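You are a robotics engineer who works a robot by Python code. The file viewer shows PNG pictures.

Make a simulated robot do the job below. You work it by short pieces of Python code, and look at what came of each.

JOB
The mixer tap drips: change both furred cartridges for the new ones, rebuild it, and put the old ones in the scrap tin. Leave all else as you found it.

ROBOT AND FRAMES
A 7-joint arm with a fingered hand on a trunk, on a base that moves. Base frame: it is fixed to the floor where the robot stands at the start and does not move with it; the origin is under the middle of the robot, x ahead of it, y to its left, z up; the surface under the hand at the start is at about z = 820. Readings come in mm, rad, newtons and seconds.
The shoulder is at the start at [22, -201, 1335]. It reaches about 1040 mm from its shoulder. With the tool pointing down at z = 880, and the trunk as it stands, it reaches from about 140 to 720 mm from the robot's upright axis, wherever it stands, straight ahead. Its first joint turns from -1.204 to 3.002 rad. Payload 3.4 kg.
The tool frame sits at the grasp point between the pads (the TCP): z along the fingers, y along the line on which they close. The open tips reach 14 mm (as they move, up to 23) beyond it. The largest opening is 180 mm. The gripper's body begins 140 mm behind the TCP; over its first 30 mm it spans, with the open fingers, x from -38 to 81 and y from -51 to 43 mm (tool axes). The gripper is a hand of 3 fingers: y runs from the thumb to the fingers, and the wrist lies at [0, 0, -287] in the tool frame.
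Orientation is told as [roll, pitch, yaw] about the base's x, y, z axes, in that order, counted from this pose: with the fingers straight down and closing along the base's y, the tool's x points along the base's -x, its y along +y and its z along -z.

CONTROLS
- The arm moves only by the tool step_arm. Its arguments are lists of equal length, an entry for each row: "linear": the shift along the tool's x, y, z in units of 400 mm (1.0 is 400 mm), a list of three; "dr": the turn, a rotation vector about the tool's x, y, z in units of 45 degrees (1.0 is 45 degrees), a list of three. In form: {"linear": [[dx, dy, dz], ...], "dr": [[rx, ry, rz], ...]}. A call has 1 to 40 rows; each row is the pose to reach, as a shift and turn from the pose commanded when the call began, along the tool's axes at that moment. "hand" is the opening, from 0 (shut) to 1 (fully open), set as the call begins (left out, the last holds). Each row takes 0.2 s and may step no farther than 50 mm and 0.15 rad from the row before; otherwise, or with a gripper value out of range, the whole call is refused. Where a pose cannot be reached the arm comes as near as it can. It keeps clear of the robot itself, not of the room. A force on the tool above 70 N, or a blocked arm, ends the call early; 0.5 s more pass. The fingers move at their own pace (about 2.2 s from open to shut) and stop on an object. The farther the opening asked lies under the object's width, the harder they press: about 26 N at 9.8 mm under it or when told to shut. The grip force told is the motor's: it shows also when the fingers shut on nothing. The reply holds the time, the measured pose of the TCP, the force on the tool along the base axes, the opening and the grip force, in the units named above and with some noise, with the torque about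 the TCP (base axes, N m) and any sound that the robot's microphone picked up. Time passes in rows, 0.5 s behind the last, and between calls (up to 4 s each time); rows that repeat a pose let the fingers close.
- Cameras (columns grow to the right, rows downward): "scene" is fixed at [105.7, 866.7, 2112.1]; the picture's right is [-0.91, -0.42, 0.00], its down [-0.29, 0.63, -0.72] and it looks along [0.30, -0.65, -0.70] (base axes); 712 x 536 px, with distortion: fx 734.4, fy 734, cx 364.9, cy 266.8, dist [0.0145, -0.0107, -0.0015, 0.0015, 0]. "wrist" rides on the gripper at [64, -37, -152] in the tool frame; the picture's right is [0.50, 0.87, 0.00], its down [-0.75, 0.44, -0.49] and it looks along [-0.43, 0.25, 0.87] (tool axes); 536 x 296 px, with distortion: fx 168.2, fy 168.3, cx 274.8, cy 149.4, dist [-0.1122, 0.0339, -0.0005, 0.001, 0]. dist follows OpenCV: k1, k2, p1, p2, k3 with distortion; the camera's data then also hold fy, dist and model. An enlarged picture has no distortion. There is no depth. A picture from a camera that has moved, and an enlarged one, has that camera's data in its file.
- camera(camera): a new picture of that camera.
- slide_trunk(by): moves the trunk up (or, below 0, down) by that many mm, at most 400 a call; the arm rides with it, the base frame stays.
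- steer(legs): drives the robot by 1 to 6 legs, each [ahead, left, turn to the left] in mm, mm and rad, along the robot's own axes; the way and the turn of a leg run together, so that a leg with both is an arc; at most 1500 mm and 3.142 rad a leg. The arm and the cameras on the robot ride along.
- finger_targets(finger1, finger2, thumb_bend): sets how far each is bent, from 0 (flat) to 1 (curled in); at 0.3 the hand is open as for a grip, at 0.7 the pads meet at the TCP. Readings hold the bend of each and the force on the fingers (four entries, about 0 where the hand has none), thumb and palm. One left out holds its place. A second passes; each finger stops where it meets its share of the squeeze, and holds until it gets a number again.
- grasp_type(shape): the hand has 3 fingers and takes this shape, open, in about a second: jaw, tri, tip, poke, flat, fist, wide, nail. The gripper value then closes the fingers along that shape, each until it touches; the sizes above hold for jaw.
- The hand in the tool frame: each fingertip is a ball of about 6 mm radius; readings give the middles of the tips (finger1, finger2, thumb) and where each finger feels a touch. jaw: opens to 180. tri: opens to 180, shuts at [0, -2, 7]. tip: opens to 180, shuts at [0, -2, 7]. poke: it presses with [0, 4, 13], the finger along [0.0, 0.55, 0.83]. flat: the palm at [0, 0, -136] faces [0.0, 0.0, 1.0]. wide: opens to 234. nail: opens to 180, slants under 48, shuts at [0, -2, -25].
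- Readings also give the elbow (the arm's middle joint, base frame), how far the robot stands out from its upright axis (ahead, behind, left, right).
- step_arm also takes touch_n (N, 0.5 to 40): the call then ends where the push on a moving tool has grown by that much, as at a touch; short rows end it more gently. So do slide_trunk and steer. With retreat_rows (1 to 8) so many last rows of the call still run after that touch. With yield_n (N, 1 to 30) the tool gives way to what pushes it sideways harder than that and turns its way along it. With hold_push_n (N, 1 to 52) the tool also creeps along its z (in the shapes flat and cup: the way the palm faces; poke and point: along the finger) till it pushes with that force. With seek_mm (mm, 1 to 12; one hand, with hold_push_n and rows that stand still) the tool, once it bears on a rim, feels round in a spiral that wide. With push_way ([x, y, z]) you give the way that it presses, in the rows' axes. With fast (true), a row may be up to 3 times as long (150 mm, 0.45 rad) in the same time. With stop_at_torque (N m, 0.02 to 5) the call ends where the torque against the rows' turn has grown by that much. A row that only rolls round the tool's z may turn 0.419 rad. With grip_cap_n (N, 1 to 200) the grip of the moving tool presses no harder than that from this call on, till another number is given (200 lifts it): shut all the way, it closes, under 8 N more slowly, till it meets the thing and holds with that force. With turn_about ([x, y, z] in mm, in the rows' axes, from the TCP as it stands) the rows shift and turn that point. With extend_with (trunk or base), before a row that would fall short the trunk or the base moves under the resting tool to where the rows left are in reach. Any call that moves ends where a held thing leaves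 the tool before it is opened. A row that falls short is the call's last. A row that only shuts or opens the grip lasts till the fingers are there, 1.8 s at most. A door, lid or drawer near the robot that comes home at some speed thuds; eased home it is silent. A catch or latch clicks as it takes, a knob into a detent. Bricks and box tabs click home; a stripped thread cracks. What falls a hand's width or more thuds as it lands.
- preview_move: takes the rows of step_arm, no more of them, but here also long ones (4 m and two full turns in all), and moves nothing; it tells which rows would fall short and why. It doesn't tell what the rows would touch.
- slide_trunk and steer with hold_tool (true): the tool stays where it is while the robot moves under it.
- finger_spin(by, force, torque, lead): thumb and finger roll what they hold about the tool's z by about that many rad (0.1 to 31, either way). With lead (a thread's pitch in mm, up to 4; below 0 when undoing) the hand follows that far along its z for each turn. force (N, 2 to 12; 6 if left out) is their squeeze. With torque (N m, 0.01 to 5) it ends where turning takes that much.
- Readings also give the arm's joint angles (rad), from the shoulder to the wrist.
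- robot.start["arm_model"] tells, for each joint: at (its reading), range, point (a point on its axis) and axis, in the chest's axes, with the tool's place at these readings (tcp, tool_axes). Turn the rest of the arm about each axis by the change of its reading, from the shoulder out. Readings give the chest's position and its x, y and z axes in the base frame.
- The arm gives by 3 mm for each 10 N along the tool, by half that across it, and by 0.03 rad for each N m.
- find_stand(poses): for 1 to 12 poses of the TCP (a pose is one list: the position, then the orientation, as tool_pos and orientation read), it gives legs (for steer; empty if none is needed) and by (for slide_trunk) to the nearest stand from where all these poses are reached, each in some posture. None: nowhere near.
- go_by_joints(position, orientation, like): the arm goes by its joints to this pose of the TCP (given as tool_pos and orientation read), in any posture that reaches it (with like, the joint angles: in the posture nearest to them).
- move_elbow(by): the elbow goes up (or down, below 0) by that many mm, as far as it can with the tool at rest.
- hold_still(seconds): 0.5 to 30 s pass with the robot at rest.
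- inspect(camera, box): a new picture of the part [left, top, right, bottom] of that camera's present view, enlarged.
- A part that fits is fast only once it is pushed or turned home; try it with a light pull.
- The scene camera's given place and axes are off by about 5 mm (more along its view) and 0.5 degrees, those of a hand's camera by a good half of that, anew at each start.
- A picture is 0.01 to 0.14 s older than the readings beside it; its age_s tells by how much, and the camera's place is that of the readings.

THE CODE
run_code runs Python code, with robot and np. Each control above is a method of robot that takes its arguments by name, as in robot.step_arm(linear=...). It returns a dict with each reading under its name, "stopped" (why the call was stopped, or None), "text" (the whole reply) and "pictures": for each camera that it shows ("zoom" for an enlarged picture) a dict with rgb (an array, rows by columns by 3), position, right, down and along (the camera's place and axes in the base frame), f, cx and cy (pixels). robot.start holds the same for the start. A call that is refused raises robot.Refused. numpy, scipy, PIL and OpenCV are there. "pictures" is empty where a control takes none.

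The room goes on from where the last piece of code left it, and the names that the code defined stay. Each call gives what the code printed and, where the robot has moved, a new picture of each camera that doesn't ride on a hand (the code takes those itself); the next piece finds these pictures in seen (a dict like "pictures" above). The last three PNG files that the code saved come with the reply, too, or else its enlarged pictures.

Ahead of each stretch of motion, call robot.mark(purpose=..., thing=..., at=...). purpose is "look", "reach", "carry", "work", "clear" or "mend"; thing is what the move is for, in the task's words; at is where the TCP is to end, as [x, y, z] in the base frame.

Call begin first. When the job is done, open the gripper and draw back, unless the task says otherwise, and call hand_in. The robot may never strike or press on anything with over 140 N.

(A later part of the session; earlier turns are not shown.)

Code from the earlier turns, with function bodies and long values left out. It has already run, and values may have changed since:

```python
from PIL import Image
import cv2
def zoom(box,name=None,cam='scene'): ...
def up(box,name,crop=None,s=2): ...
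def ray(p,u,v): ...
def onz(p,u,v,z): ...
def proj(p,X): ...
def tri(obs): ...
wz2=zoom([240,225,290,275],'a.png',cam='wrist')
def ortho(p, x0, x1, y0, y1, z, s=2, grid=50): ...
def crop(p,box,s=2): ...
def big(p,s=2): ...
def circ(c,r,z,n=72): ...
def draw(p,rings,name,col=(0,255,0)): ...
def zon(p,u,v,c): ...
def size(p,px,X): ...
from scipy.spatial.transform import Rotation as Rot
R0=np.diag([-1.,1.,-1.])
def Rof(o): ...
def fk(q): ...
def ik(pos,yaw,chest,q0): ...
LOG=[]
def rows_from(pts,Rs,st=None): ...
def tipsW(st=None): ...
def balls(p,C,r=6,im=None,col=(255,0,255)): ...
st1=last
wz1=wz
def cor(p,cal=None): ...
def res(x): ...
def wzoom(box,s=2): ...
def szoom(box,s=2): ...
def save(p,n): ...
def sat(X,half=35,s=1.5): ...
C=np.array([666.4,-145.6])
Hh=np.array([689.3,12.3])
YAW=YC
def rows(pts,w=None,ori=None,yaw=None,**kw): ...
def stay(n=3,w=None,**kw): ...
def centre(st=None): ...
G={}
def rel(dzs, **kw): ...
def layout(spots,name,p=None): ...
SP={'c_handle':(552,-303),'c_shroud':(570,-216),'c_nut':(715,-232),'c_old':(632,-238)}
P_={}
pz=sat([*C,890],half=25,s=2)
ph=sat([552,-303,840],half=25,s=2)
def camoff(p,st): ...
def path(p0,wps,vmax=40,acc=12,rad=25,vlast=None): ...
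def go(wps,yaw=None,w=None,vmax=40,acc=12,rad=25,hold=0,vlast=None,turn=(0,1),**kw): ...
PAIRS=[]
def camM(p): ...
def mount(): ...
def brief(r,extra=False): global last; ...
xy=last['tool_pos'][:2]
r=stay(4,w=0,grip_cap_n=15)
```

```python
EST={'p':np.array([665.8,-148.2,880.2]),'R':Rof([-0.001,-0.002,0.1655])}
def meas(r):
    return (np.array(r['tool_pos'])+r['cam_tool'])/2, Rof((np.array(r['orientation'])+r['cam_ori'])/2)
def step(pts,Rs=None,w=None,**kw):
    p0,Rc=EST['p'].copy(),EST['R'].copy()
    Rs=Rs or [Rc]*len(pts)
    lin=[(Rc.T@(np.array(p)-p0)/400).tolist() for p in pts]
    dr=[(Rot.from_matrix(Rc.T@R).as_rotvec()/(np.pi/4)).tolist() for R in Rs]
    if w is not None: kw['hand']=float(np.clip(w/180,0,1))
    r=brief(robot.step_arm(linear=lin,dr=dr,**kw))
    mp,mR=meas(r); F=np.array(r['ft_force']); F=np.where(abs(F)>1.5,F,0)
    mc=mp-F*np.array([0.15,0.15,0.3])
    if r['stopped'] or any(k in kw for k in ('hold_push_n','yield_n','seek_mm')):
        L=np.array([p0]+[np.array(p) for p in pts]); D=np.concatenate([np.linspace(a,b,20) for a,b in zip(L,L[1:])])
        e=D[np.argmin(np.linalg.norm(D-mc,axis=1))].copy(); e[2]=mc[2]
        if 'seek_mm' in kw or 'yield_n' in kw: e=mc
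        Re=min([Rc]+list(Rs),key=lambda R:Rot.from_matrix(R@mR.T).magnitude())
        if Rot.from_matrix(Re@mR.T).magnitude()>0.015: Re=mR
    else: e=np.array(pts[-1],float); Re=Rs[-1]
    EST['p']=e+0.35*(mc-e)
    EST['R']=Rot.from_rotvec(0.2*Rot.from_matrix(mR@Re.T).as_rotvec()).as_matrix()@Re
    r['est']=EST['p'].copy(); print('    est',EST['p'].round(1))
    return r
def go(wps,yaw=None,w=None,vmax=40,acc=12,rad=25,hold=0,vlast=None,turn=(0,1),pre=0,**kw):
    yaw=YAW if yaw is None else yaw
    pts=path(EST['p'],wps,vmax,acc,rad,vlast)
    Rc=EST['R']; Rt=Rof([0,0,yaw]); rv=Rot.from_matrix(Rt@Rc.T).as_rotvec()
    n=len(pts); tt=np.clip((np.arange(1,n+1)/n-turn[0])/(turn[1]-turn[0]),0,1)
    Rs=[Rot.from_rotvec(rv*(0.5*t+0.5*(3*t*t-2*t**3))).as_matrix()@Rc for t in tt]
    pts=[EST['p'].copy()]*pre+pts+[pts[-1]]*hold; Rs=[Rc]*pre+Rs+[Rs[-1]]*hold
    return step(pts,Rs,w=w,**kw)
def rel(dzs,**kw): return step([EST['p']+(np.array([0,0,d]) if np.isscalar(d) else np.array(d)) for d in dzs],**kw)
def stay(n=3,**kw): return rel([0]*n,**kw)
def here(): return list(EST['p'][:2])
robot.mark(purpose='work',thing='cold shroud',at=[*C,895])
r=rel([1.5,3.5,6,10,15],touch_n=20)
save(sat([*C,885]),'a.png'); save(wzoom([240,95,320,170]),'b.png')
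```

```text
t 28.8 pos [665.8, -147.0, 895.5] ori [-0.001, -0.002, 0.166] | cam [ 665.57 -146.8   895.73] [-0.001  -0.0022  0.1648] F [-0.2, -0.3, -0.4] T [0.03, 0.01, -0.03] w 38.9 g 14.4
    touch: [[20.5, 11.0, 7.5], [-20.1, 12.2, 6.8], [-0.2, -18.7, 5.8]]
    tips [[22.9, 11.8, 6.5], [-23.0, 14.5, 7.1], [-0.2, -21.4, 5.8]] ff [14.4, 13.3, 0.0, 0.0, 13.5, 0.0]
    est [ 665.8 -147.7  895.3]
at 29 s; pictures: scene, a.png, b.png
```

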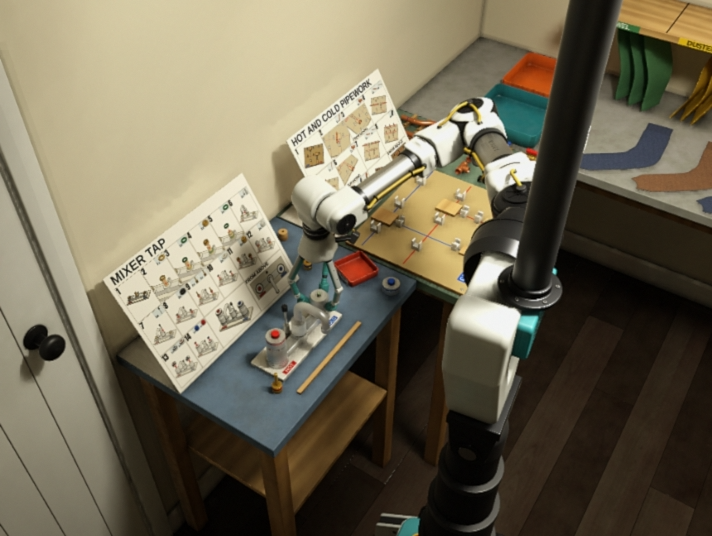

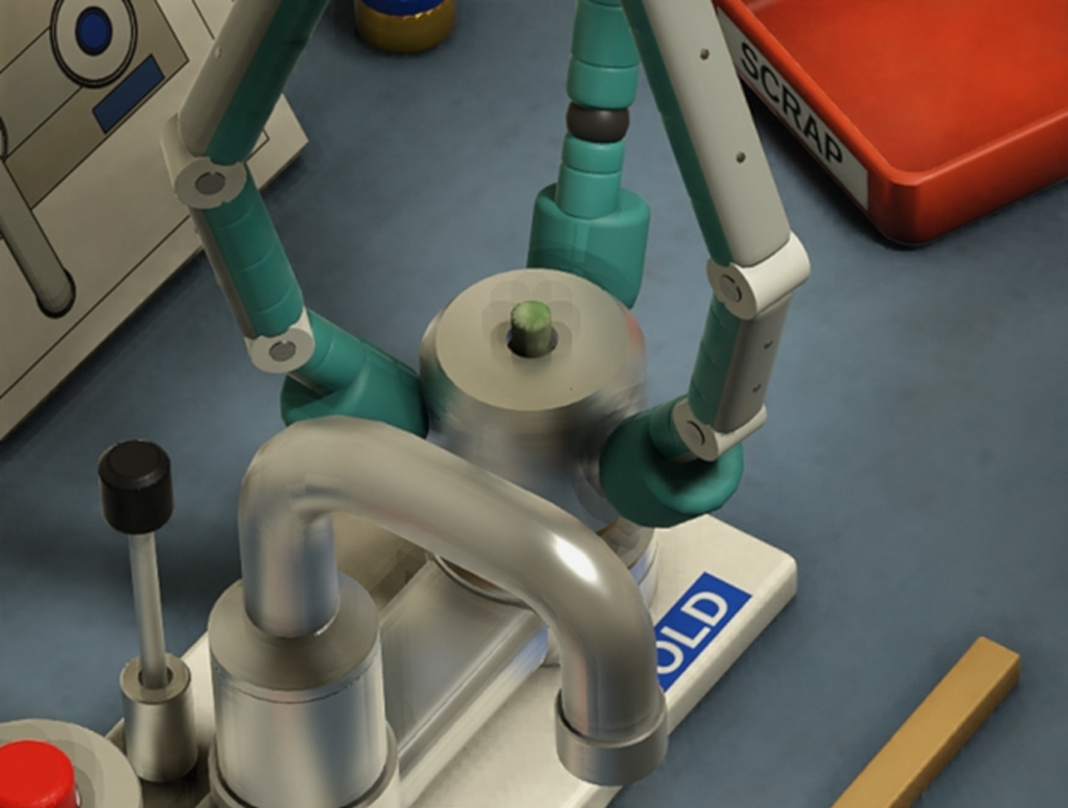

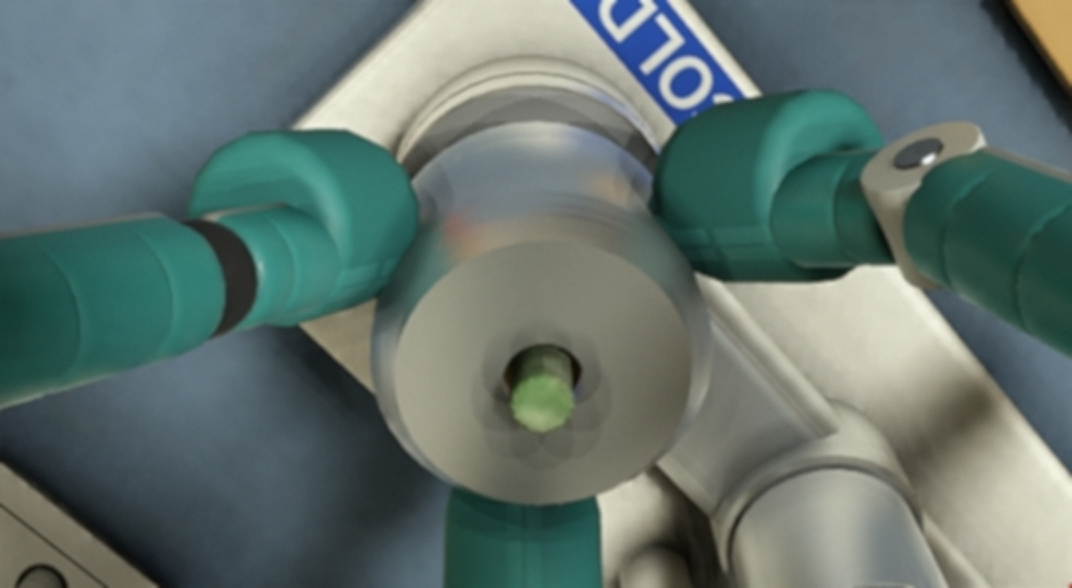

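```python
xy=SP['c_shroud']
robot.mark(purpose='carry',thing='cold shroud',at=[*xy,852])
r=go([[*here(),962],[*xy,935],[*xy,862]],rad=[15,40])
r=go([[*xy,842]],vmax=4,acc=4,touch_n=3)
P_['c_shroud']=dict(last)
save(sat([*xy,850]),'a.png')
pz=sat([*C,880],half=25,s=2); save(pz,'c.png')
```

```text
t 31.9 pos [571.6, -215.7, 862.1] ori [0.0, 0.003, 0.174] | cam [ 571.14 -215.03  861.28] [-0.0003  0.0037  0.1727] F [-0.2, 0.5, -0.7] T [0.0, 0.0, -0.04] w 38.9 g 14.6
    touch: [[19.8, 11.0, 6.6], [-19.7, 11.8, 6.7], [0.4, -18.8, 6.1]]
    tips [[23.2, 13.2, 7.3], [-23.0, 14.5, 7.1], [-0.2, -21.4, 5.8]] ff [14.1, 13.5, 0.0, 0.0, 13.2, 0.0]
    est [ 570.5 -215.8  861.9]
t 33.7 pos [570.0, -215.3, 848.0] ori [0.002, 0.003, 0.174] | cam [ 571.   -214.64  847.44] [0.0023 0.0029 0.1737] F [-0.3, -0.3, 0.1] T [0.02, 0.01, -0.01] w 38.9 g 15.0
    touch: [[20.2, 11.1, 6.7], [-19.8, 12.0, 7.1], [-0.7, -19.4, 5.1]]
    stopped in row 6: the force on the tool changed by as much as was asked; the commanded pose now lies on the row's line, as far along as the tool got
    tips [[23.2, 13.2, 7.3], [-23.0, 14.5, 7.1], [-0.2, -21.4, 5.8]] ff [14.3, 13.5, 0.0, 0.0, 13.1, 0.0]
    est [ 570.3 -215.6  847.7]
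at 34 s; pictures: scene, a.png, c.png
```

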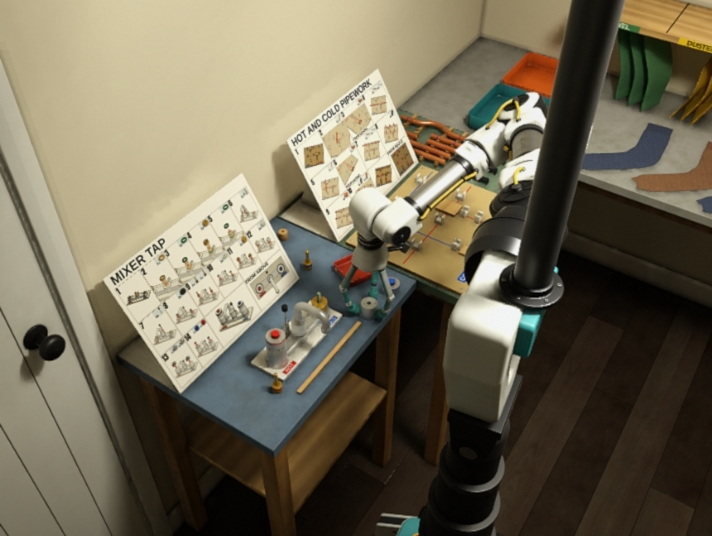

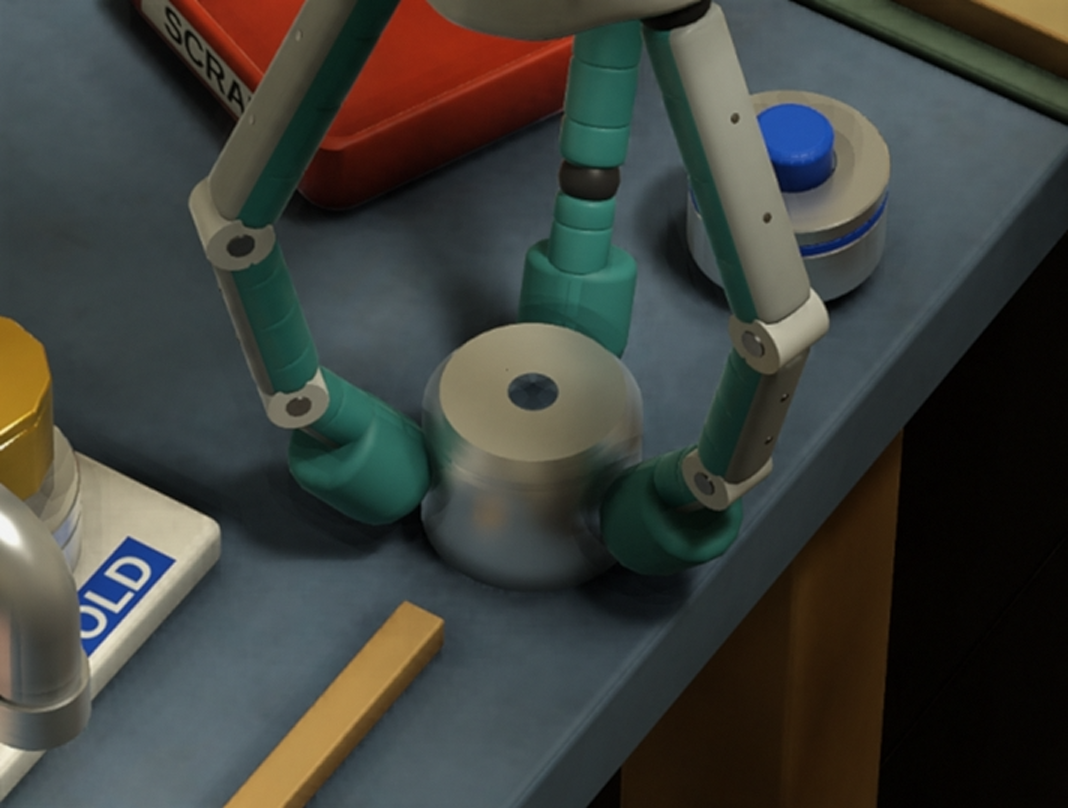

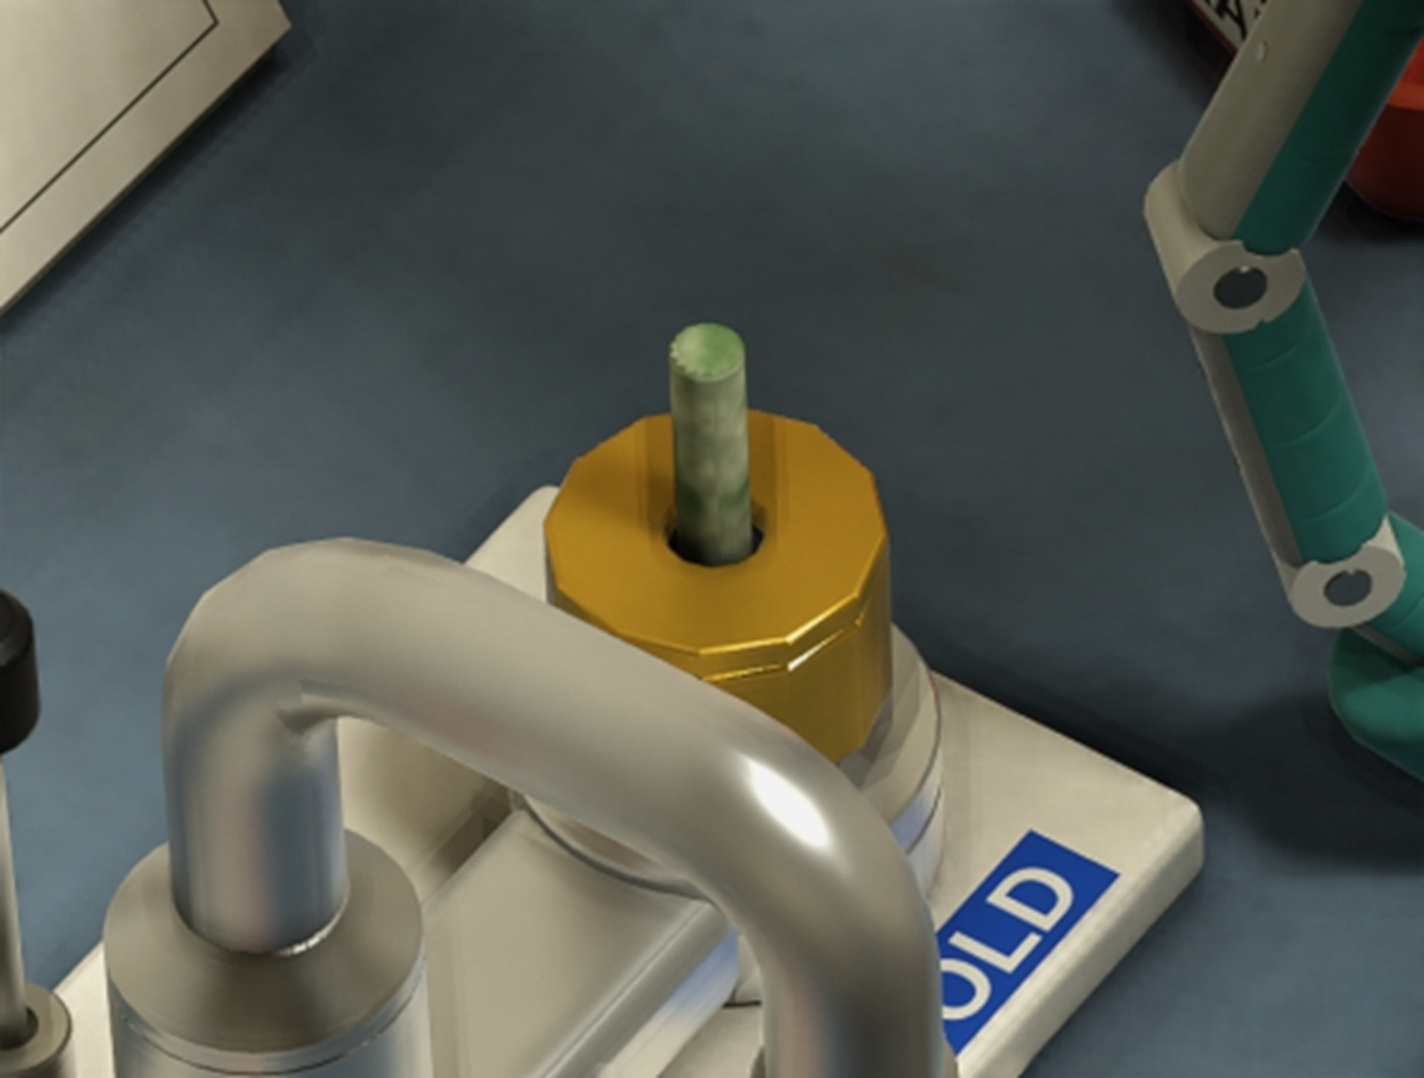

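```python
zt=zon(pz,716,532,C); print(zt)
cs=[(545,522),(577,460),(640,420),(818,425),(874,474),(888,536),(858,600),(790,641),(700,652)]
for u,v in cs:
    X=onz(pz,u,v,zt[2]); d=X[:2]-C; print(np.linalg.norm(d).round(1),(np.degrees(np.arctan2(d[1],d[0]))%360).round(1),(np.degrees(np.arctan2(d[1],d[0]))%30).round(1))
pn0=pz
wv=wzoom([215,175,325,290]); save(wv,'a.png')
```

```text
[ 666.6 -145.5  882.9]
18.5 20.5 20.5
18.7 350.7 20.7
18.7 323.5 23.5
18.7 262.1 22.1
18.5 232.5 22.5
18.1 203.3 23.3
18.1 172.1 22.1
17.8 142.5 22.5
17.4 110.9 20.9
at 34 s; pictures: a.png
```

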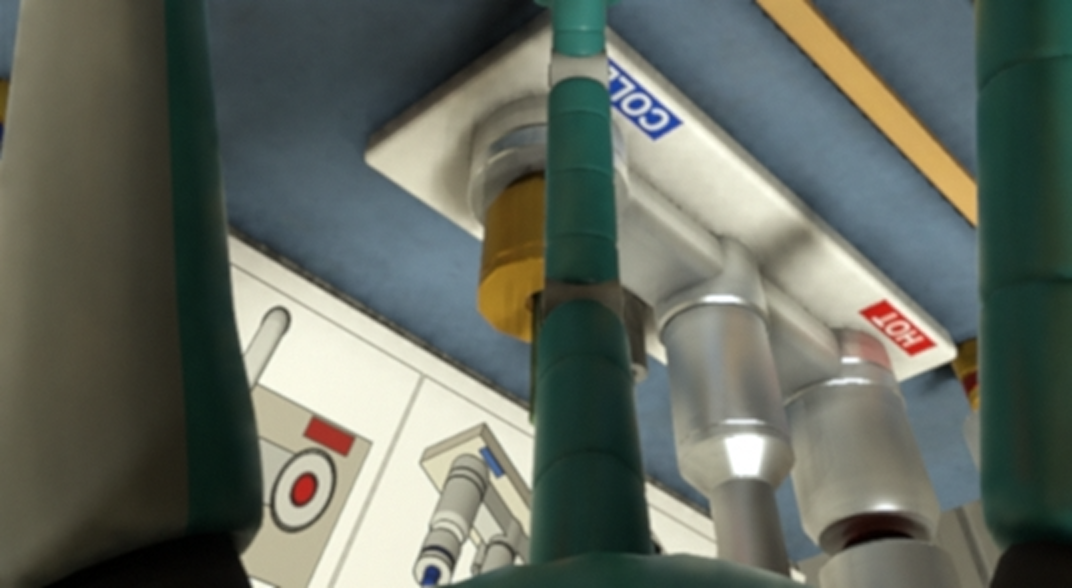

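```python
YC=0.117; YH=0.64; YAW=YC
C=np.array([666.3,-145.6])
robot.mark(purpose='clear',thing='cold shroud',at=[*here(),890])
r=stay(2,w=56)
robot.mark(purpose='reach',thing='cold nut',at=[*C,882])
r=go([[*here(),925],[*C,955],[*C,882]],rad=[35,20])
r=stay(5,w=0,grip_cap_n=20)
print(centre()); G['c_nut']=dict(last)
save(sat([*C,885]),'a.png'); save(wzoom([240,95,320,170]),'b.png')
```

```text
t 35.0 pos [569.7, -215.2, 847.5] ori [0.0, 0.003, 0.174] | cam [ 570.52 -214.58  847.04] [0.0012 0.0029 0.1735] F [0.3, -0.4, 0.4] T [-0.03, -0.01, -0.01] w 56.4 g 0.1
    mean force: [-0.04, -0.01, -0.16]
    tips [[29.8, 17.0, 7.0], [-29.6, 18.3, 6.8], [-0.1, -34.0, 7.6]] ff [0.0, 0.0, 0.1, 0.0, 0.0, 0.0]
    est [ 570.2 -215.4  847.6]
t 38.2 pos [666.4, -146.3, 881.9] ori [0.001, 0.002, 0.12] | cam [ 665.29 -146.15  882.07] [0.002  0.0027 0.1213] F [-0.2, 0.4, -0.7] T [0.04, -0.01, -0.01] w 56.4 g 0.0
    tips [[29.8, 17.0, 7.0], [-29.6, 18.3, 6.8], [-0.1, -34.0, 7.6]] ff [0.0, 0.0, 0.0, 0.0, 0.0, 0.0]
    est [ 666.1 -145.8  882. ]
t 40.7 pos [666.3, -147.4, 880.7] ori [0.001, 0.002, 0.12] | cam [ 666.89 -146.08  880.39] [0.0021 0.0014 0.1201] F [0.2, -1.9, 0.4] T [0.02, -0.02, 0.03] w 32.2 g 20.2
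    mean force: [0.01, -0.7, 0.23]
    touch: [[16.1, 10.5, 7.4], [-15.9, 10.1, 6.8], [-0.4, -15.9, 6.0]]
    tips [[19.0, 10.8, 7.1], [-18.9, 10.9, 7.0], [-0.2, -19.0, 6.3]] ff [17.2, 17.1, 0.0, 0.0, 19.5, 0.1]
    est [ 666.3 -146.   881.5]
(array([ 666.03, -145.47]), 29.9, 873.9)
at 41 s; pictures: scene, a.png, b.png
```

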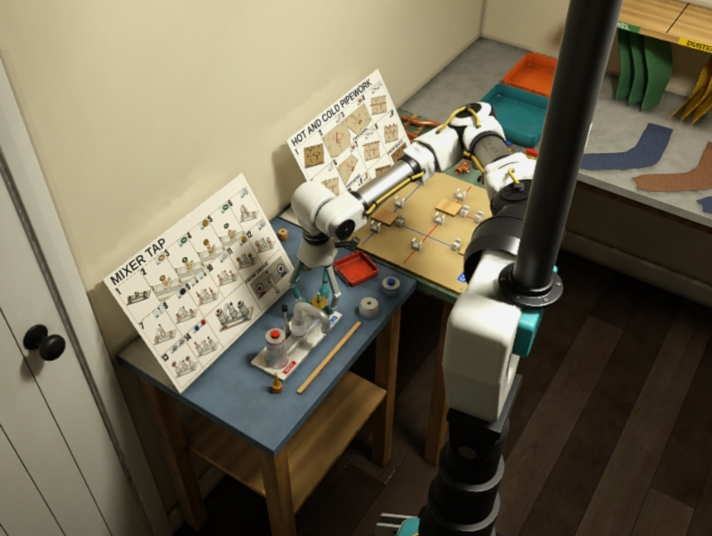

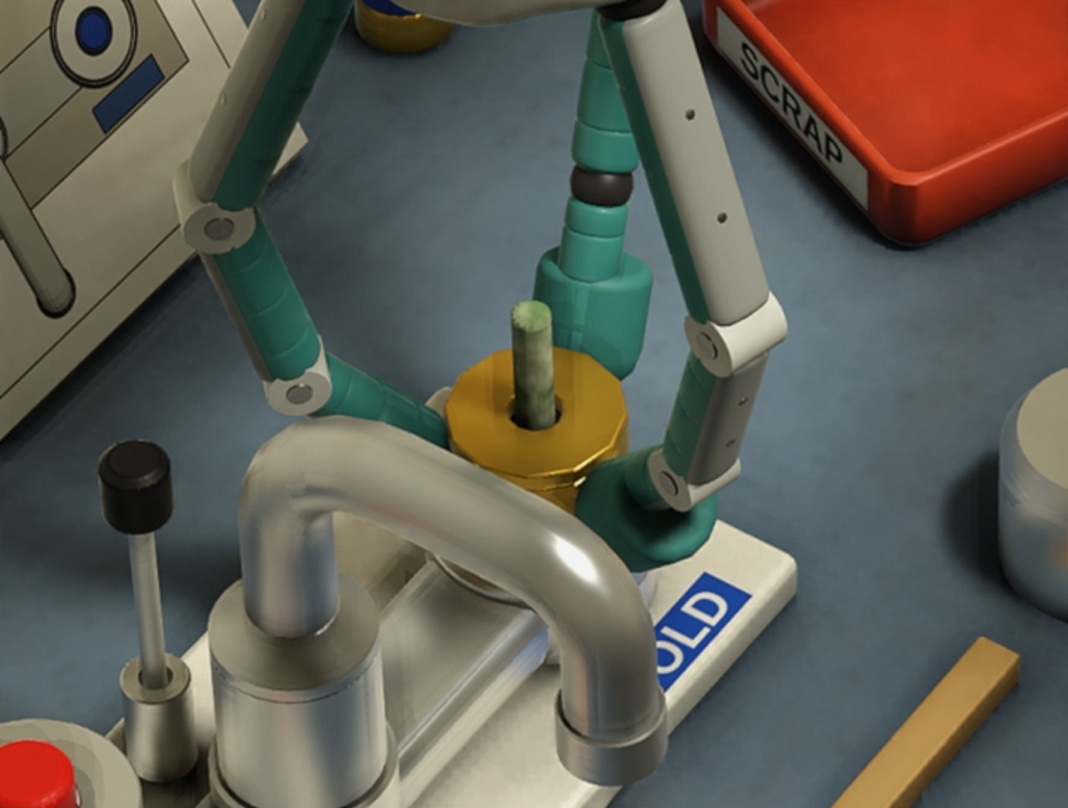

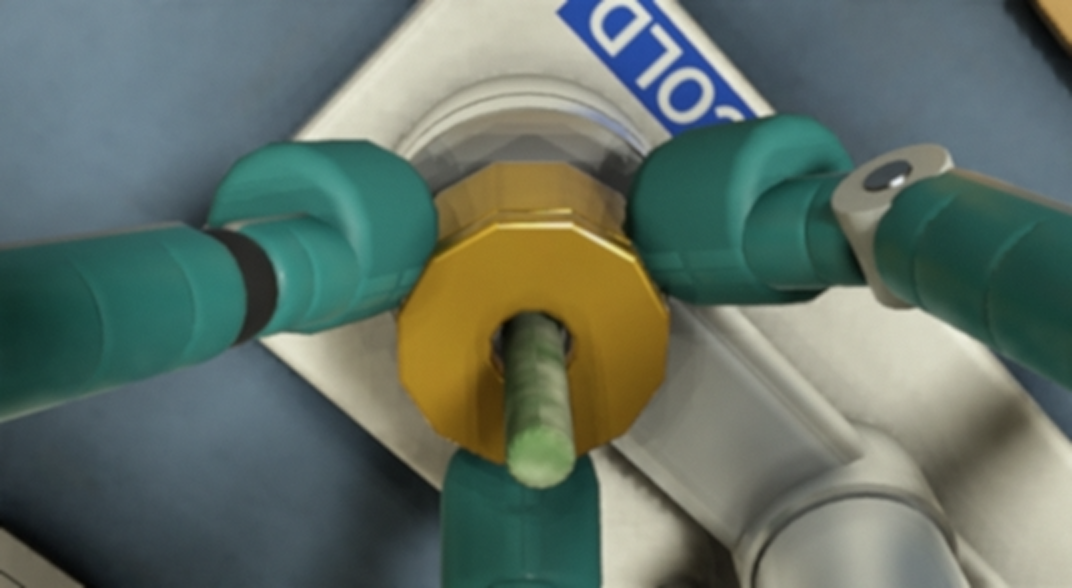

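```python
robot.mark(purpose='work',thing='cold nut',at=[*C,897])
r=rel([1,2,3.5,5,7,10,14],touch_n=18)
save(sat([*C,885]),'a.png'); save(wzoom([240,95,320,170]),'b.png')
```

```text
t 42.7 pos [666.3, -147.0, 885.9] ori [0.001, -0.004, 0.119] | cam [ 665.76 -145.93  886.38] [-0.0002 -0.0022  0.1207] F [-2.8, -1.9, 3.0] T [0.01, 0.06, 0.02] w 31.7 g 20.4
    touch: [[17.0, 8.9, 7.2], [-16.3, 9.7, 5.9], [-0.4, -15.9, 5.5]]
    stopped in row 7: the force on the tool changed by as much as was asked; the commanded pose now lies on the row's line, as far along as the tool got
    tips [[20.2, 11.4, 6.7], [-18.9, 10.9, 7.0], [-0.2, -19.0, 6.3]] ff [19.3, 17.1, 0.1, 0.1, 20.6, 0.0]
    est [ 666.4 -146.1  885.2]
at 43 s; pictures: scene, a.png, b.png
```

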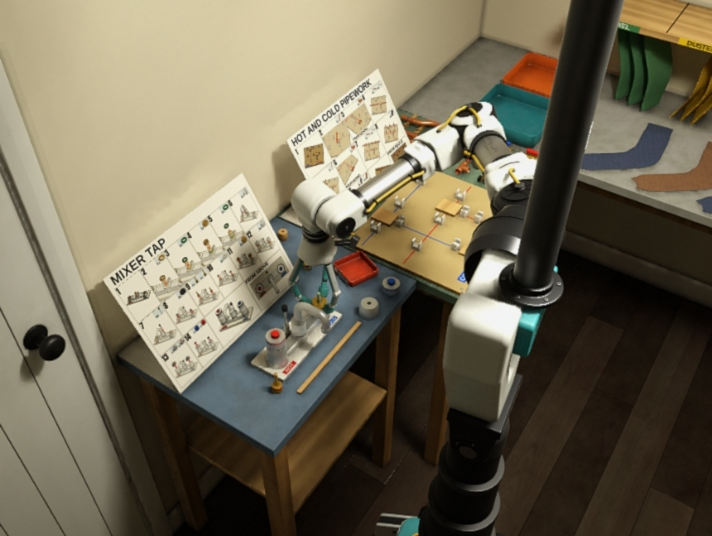

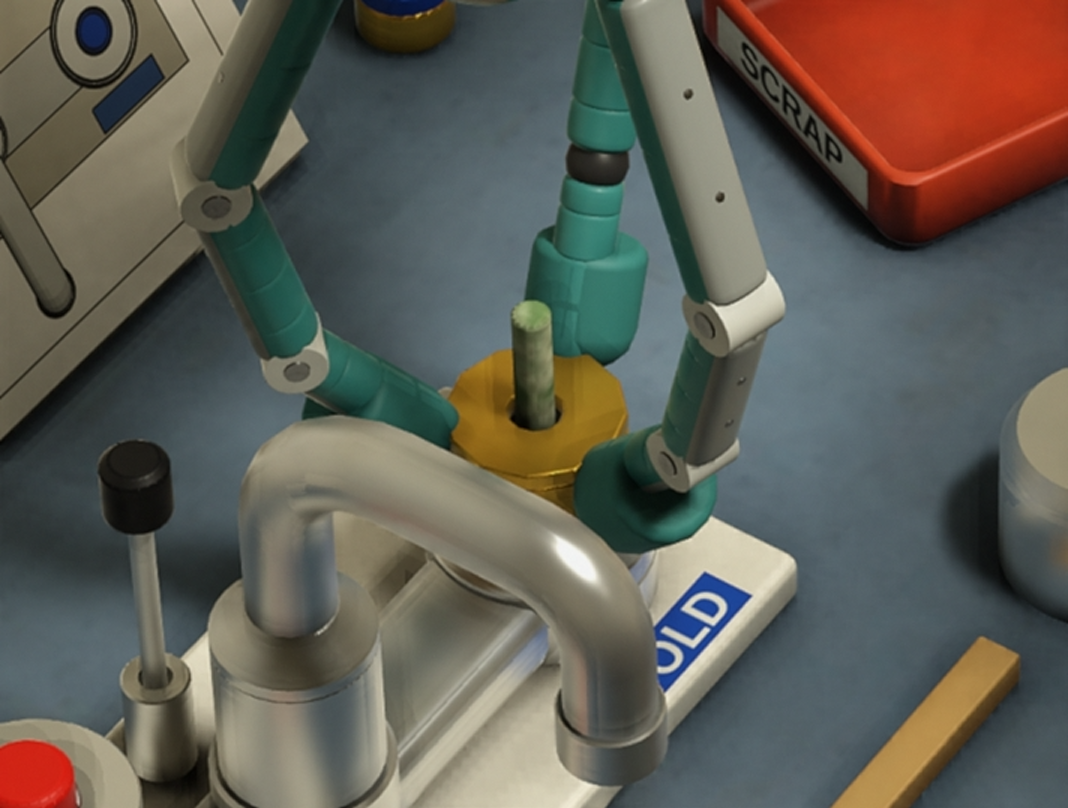

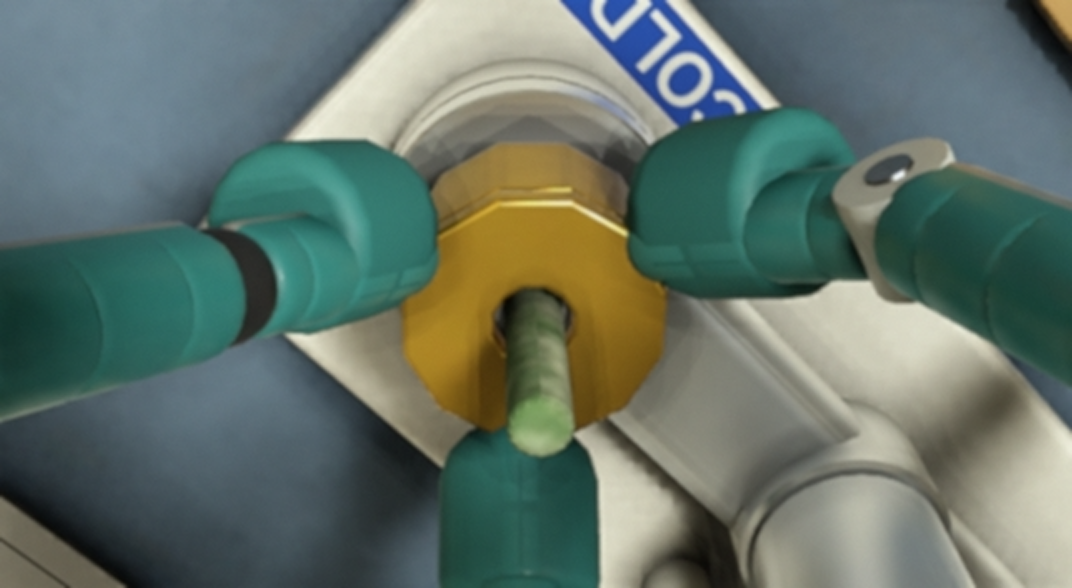

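```python
pz=sat([*C,915],half=42,s=2); 
def azplane(p,u,v,c,az):
    o,d=ray(p,u,v); n=np.array([-np.sin(az),np.cos(az),0]); t=((np.array([*c,0])-o)@n)/(d@n); X=o+t*d
    return round(float((X[:2]-c)@[np.cos(az),np.sin(az)]),1),round(float(X[2]),1)
im=pz['rgb'].copy()
az=np.radians(30)+YC
for rr in range(40,81,10):
    for z in range(880,1001,20):
        u,v=proj(pz,[C[0]+rr*np.cos(az),C[1]+rr*np.sin(az),z])[0]; cv2.circle(im,(int(u),int(v)),2,(255,0,255),-1)
        if rr==80: cv2.putText(im,str(z),(int(u)-45,int(v)+4),0,0.5,(255,0,0),1)
M=(C+Hh)/2; a2=np.radians(171.7)
for rr in range(-20,101,10):
    for z in range(880,961,10):
        u,v=proj(pz,[M[0]+rr*np.cos(a2),M[1]+rr*np.sin(a2),z])[0]; cv2.circle(im,(int(u),int(v)),3 if (rr==0 or z==940) else 1,(0,255,0),-1)
Image.fromarray(im).save('a.png')
```

```text
at 43 s; pictures: a.png
```

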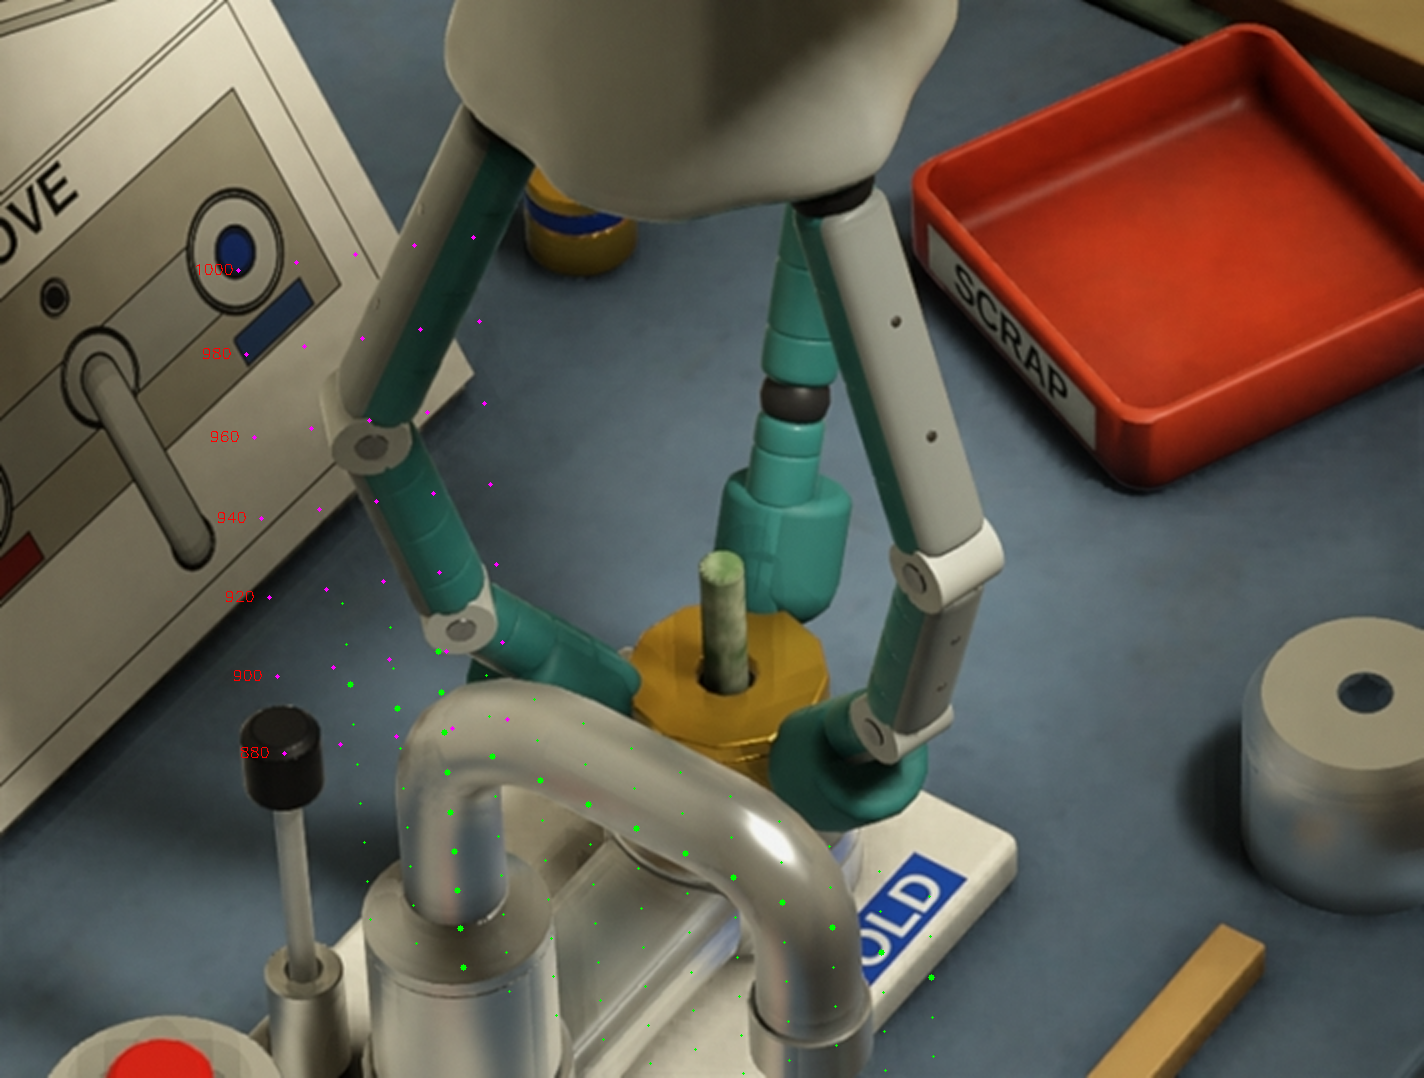

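```python
robot.mark(purpose='work',thing='cold nut',at=[*C,880])
r=step([[*C,EST['p'][2]],[*C,EST['p'][2]-1],[*C,881],[*C,879.5]],w=42)
r=stay(4,w=0,grip_cap_n=26)
def twist(ang,rise=0,rate=0.3,acc=0.1,**kw):
    a=np.array([p[0] for p in path([0,0,0],[[abs(ang)*100,0,0]],vmax=rate*100,acc=acc*100)])/100*np.sign(ang)
    p0,Rc=EST['p'].copy(),EST['R'].copy()
    return a,p0,Rc
def turn(ang,rise=0,rate=0.3,acc=0.1,w=None,**kw):
    # ang>0: anticlockwise from above
    a,p0,Rc=twist(ang,rise,rate,acc)
    lin=[[0,0,-rise*x/ang/400] for x in a]; dr=[[0,0,-x/(np.pi/4)] for x in a]
    if w is not None: kw['hand']=float(np.clip(w/180,0,1))
    r=brief(robot.step_arm(linear=lin,dr=dr,**kw)); mp,mR=meas(r)
    F=np.array(r['ft_force']); mc=mp-np.where(abs(F)>1.5,F,0)*np.array([0.15,0.15,0.3])
    e=p0+[0,0,rise]
    if r['stopped'] or 'hold_push_n' in kw: e[2]=mc[2]
    Re=Rc@Rot.from_rotvec([0,0,-ang]).as_matrix()
    if r['stopped']: Re=mR
    EST['p']=e+0.25*(mc-e); EST['R']=Rot.from_rotvec(0.2*Rot.from_matrix(mR@Re.T).as_rotvec()).as_matrix()@Re
    print('    est',EST['p'].round(1),'J7',r['joint angles'][6]); return r
def meas(r):
    Ra=Rot.from_matrix([Rof(r['orientation']),Rof(r['cam_ori'])]).mean().as_matrix()
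    return (np.array(r['tool_pos'])+r['cam_tool'])/2, Ra
r=turn(np.radians(120),rise=0.7,rate=0.25,acc=0.06,stop_at_torque=0.9)
pz=sat([*C,880],half=25,s=2); save(pz,'a.png'); save(wzoom([240,95,320,170]),'b.png')
```

```text
t 45.4 pos [667.3, -145.6, 879.1] ori [0.001, -0.002, 0.119] | cam [ 667.67 -145.19  878.23] [ 0.0011 -0.0025  0.1204] F [0.3, -0.5, 0.2] T [0.04, -0.01, -0.02] w 41.0 g 0.0
    tips [[23.7, 13.0, 6.9], [-24.1, 14.3, 7.2], [-0.8, -27.2, 8.1]] ff [0.0, 0.1, 0.1, 0.1, 0.0, 0.0]
    est [ 666.7 -145.5  879.2]
t 46.9 pos [667.1, -146.3, 877.3] ori [0.003, -0.002, 0.119] | cam [ 666.5  -146.05  877.94] [ 0.0032 -0.0035  0.119 ] F [0.2, -3.0, -1.1] T [0.03, 0.03, 0.01] w 30.9 g 26.3
    mean force: [-0.01, -1.13, 0.15]
    touch: [[15.2, 10.2, 7.1], [-15.9, 10.1, 6.8], [-0.1, -16.3, 5.4]]
    tips [[19.2, 10.9, 7.1], [-18.4, 11.0, 6.8], [-0.3, -19.1, 5.8]] ff [23.6, 22.8, 0.0, 0.1, 26.4, 0.0]
    est [ 666.7 -145.6  878.7]
t 50.1 pos [667.3, -143.9, 877.8] ori [-0.002, -0.003, 2.209] | cam [ 664.86 -146.03  878.4 ] [-0.0027 -0.0041  2.2122] F [2.2, 2.8, -0.8] T [0.03, 0.01, -0.02] w 30.9 g 26.5
    touch: [[16.2, 9.2, 7.0], [-15.3, 9.1, 7.6], [-0.2, -17.3, 6.4]]
    tips [[19.2, 10.9, 7.1], [-18.4, 11.0, 6.8], [0.1, -19.9, 6.9]] ff [23.8, 23.0, 0.0, 0.0, 27.5, 0.0]
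    est [ 666.5 -145.5  879. ] J7 -2.646
at 50 s; pictures: scene, a.png, b.png
```

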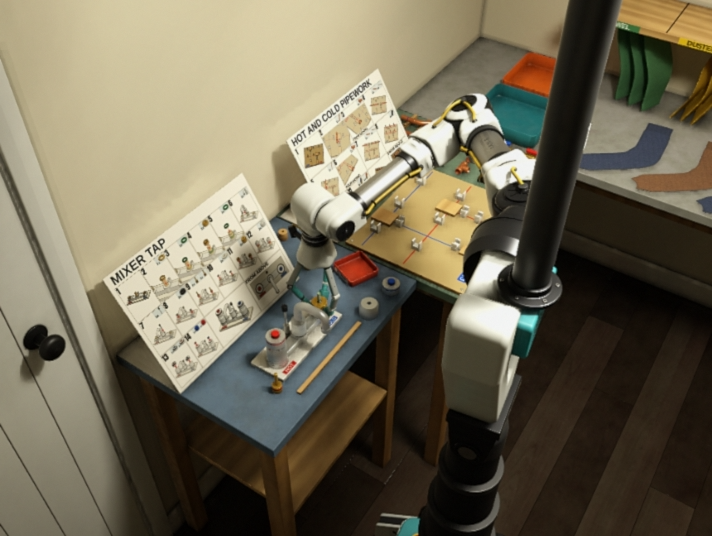

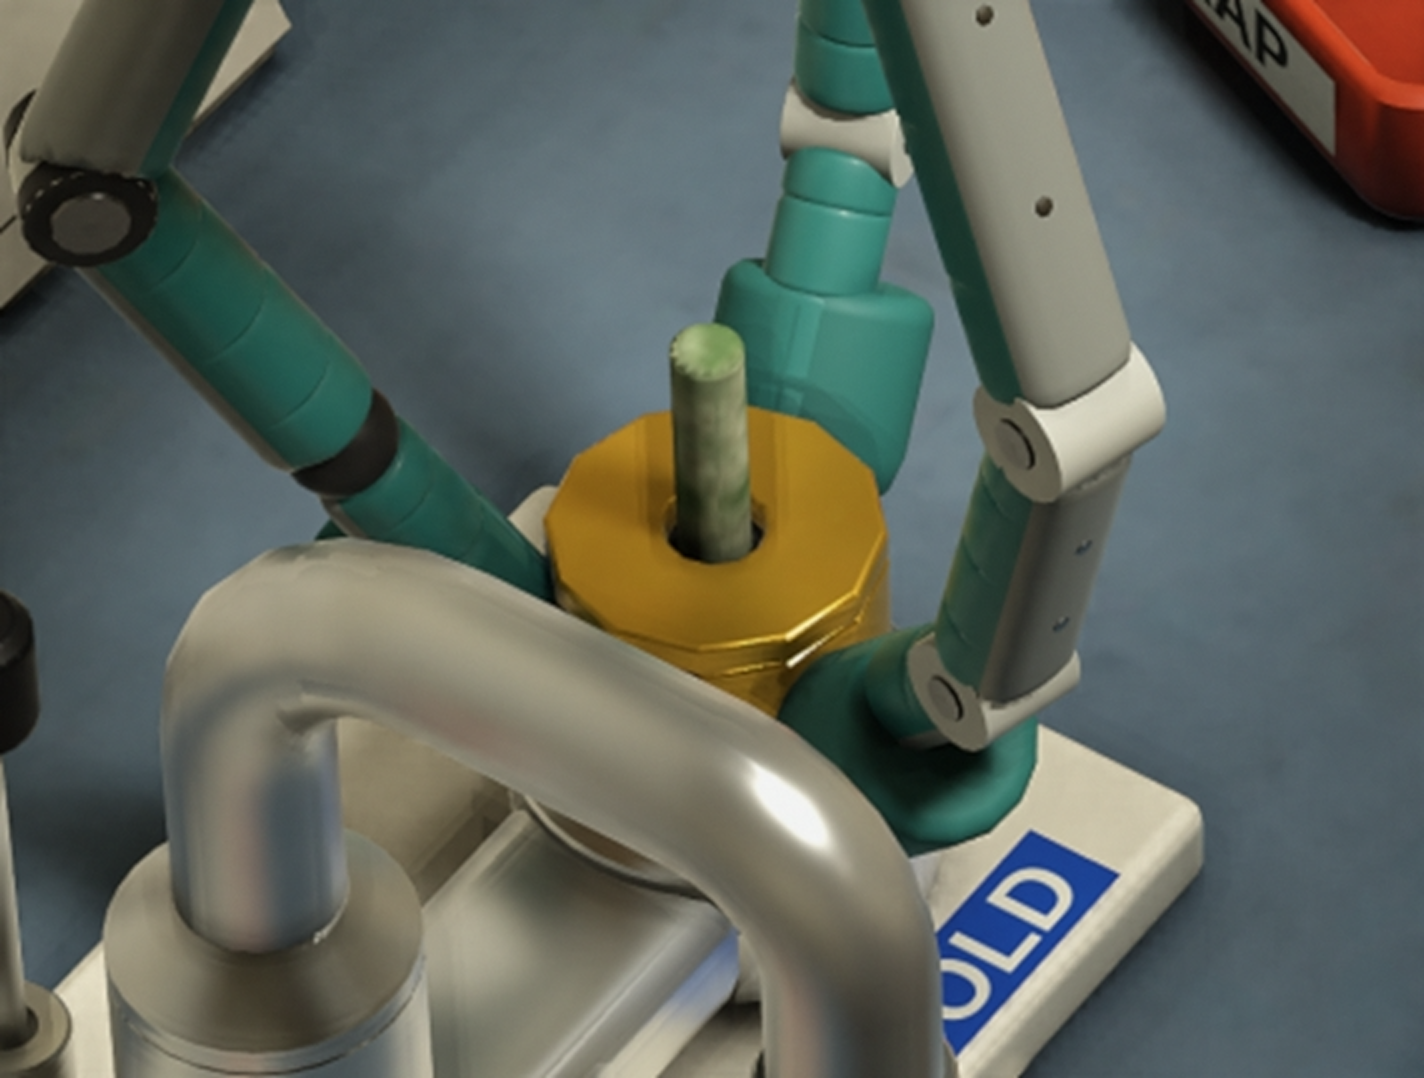

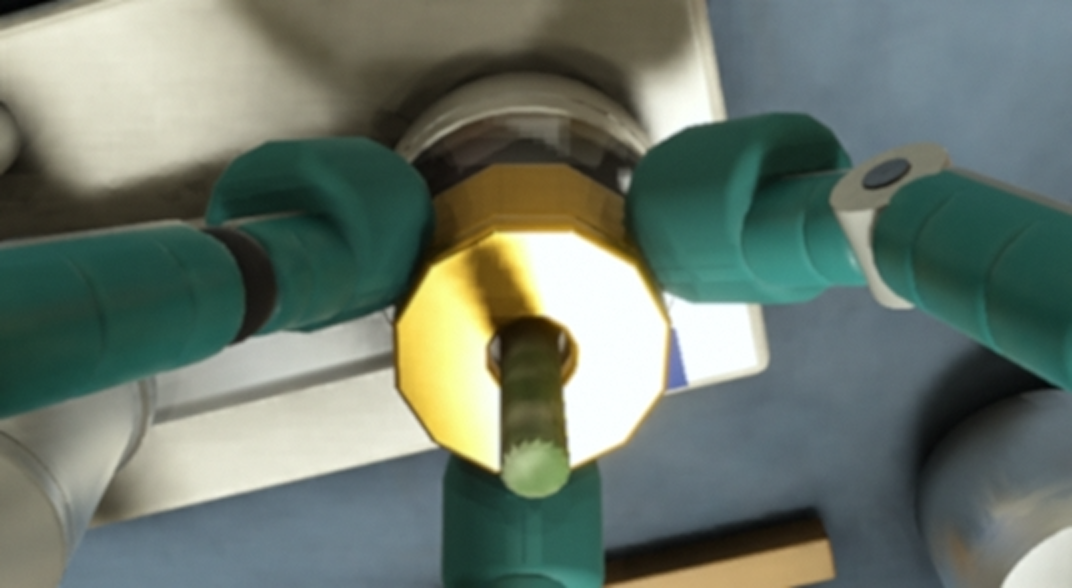

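```python
def grid_az(pz,c,az,name):
    im=pz['rgb'].copy()
    for rr in range(40,81,10):
        for z in range(880,1001,10):
            u,v=proj(pz,[c[0]+rr*np.cos(az),c[1]+rr*np.sin(az),z])[0]; cv2.circle(im,(int(u),int(v)),2,(255,0,255),-1)
            if rr==80: cv2.putText(im,str(z),(int(u)-45,int(v)+4),0,0.5,(255,0,0),1)
    Image.fromarray(im).save(name)
pg=sat([*C,915],half=42,s=2); grid_az(pg,C,np.radians(30)+YC,'a.png')
def gray(p): return cv2.cvtColor(p['rgb'],cv2.COLOR_RGB2GRAY).astype(np.float32)
def shift(pa,pb,box,m=40):
    a=gray(pa)[box[1]:box[3],box[0]:box[2]]; b=gray(pb)[box[1]-m:box[3]+m,box[0]-m:box[2]+m]
    R=cv2.matchTemplate(b,a,cv2.TM_CCOEFF_NORMED); j,i=np.unravel_index(R.argmax(),R.shape)
    f=lambda l,c,r:(l-r)/(2*(l-2*c+r))
    return round(i-m+f(*R[j,i-1:i+2]),2),round(j-m+f(*R[j-1:j+2,i]),2),round(float(R.max()),2)
print('stem',shift(pn0,pz,[665,315,720,400]),'hole',shift(pn0,pz,[655,530,775,590]),'edge',shift(pn0,pz,[660,610,800,675]),'label',shift(pn0,pz,[990,850,1130,950]))
print('px per mm z',proj(pz,[*C,884])-proj(pz,[*C,883]))
```

```text
stem (np.float64(4.2), np.float64(-1.64), 0.74) hole (np.float64(0.17), np.float64(-3.08), 0.99) edge (np.float64(-0.52), np.float64(-2.89), 0.91) label (np.float64(-0.01), np.float64(-0.01), 1.0)
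px per mm z [[-0.3058945 -6.4310989]]
at 50 s; pictures: a.png
```

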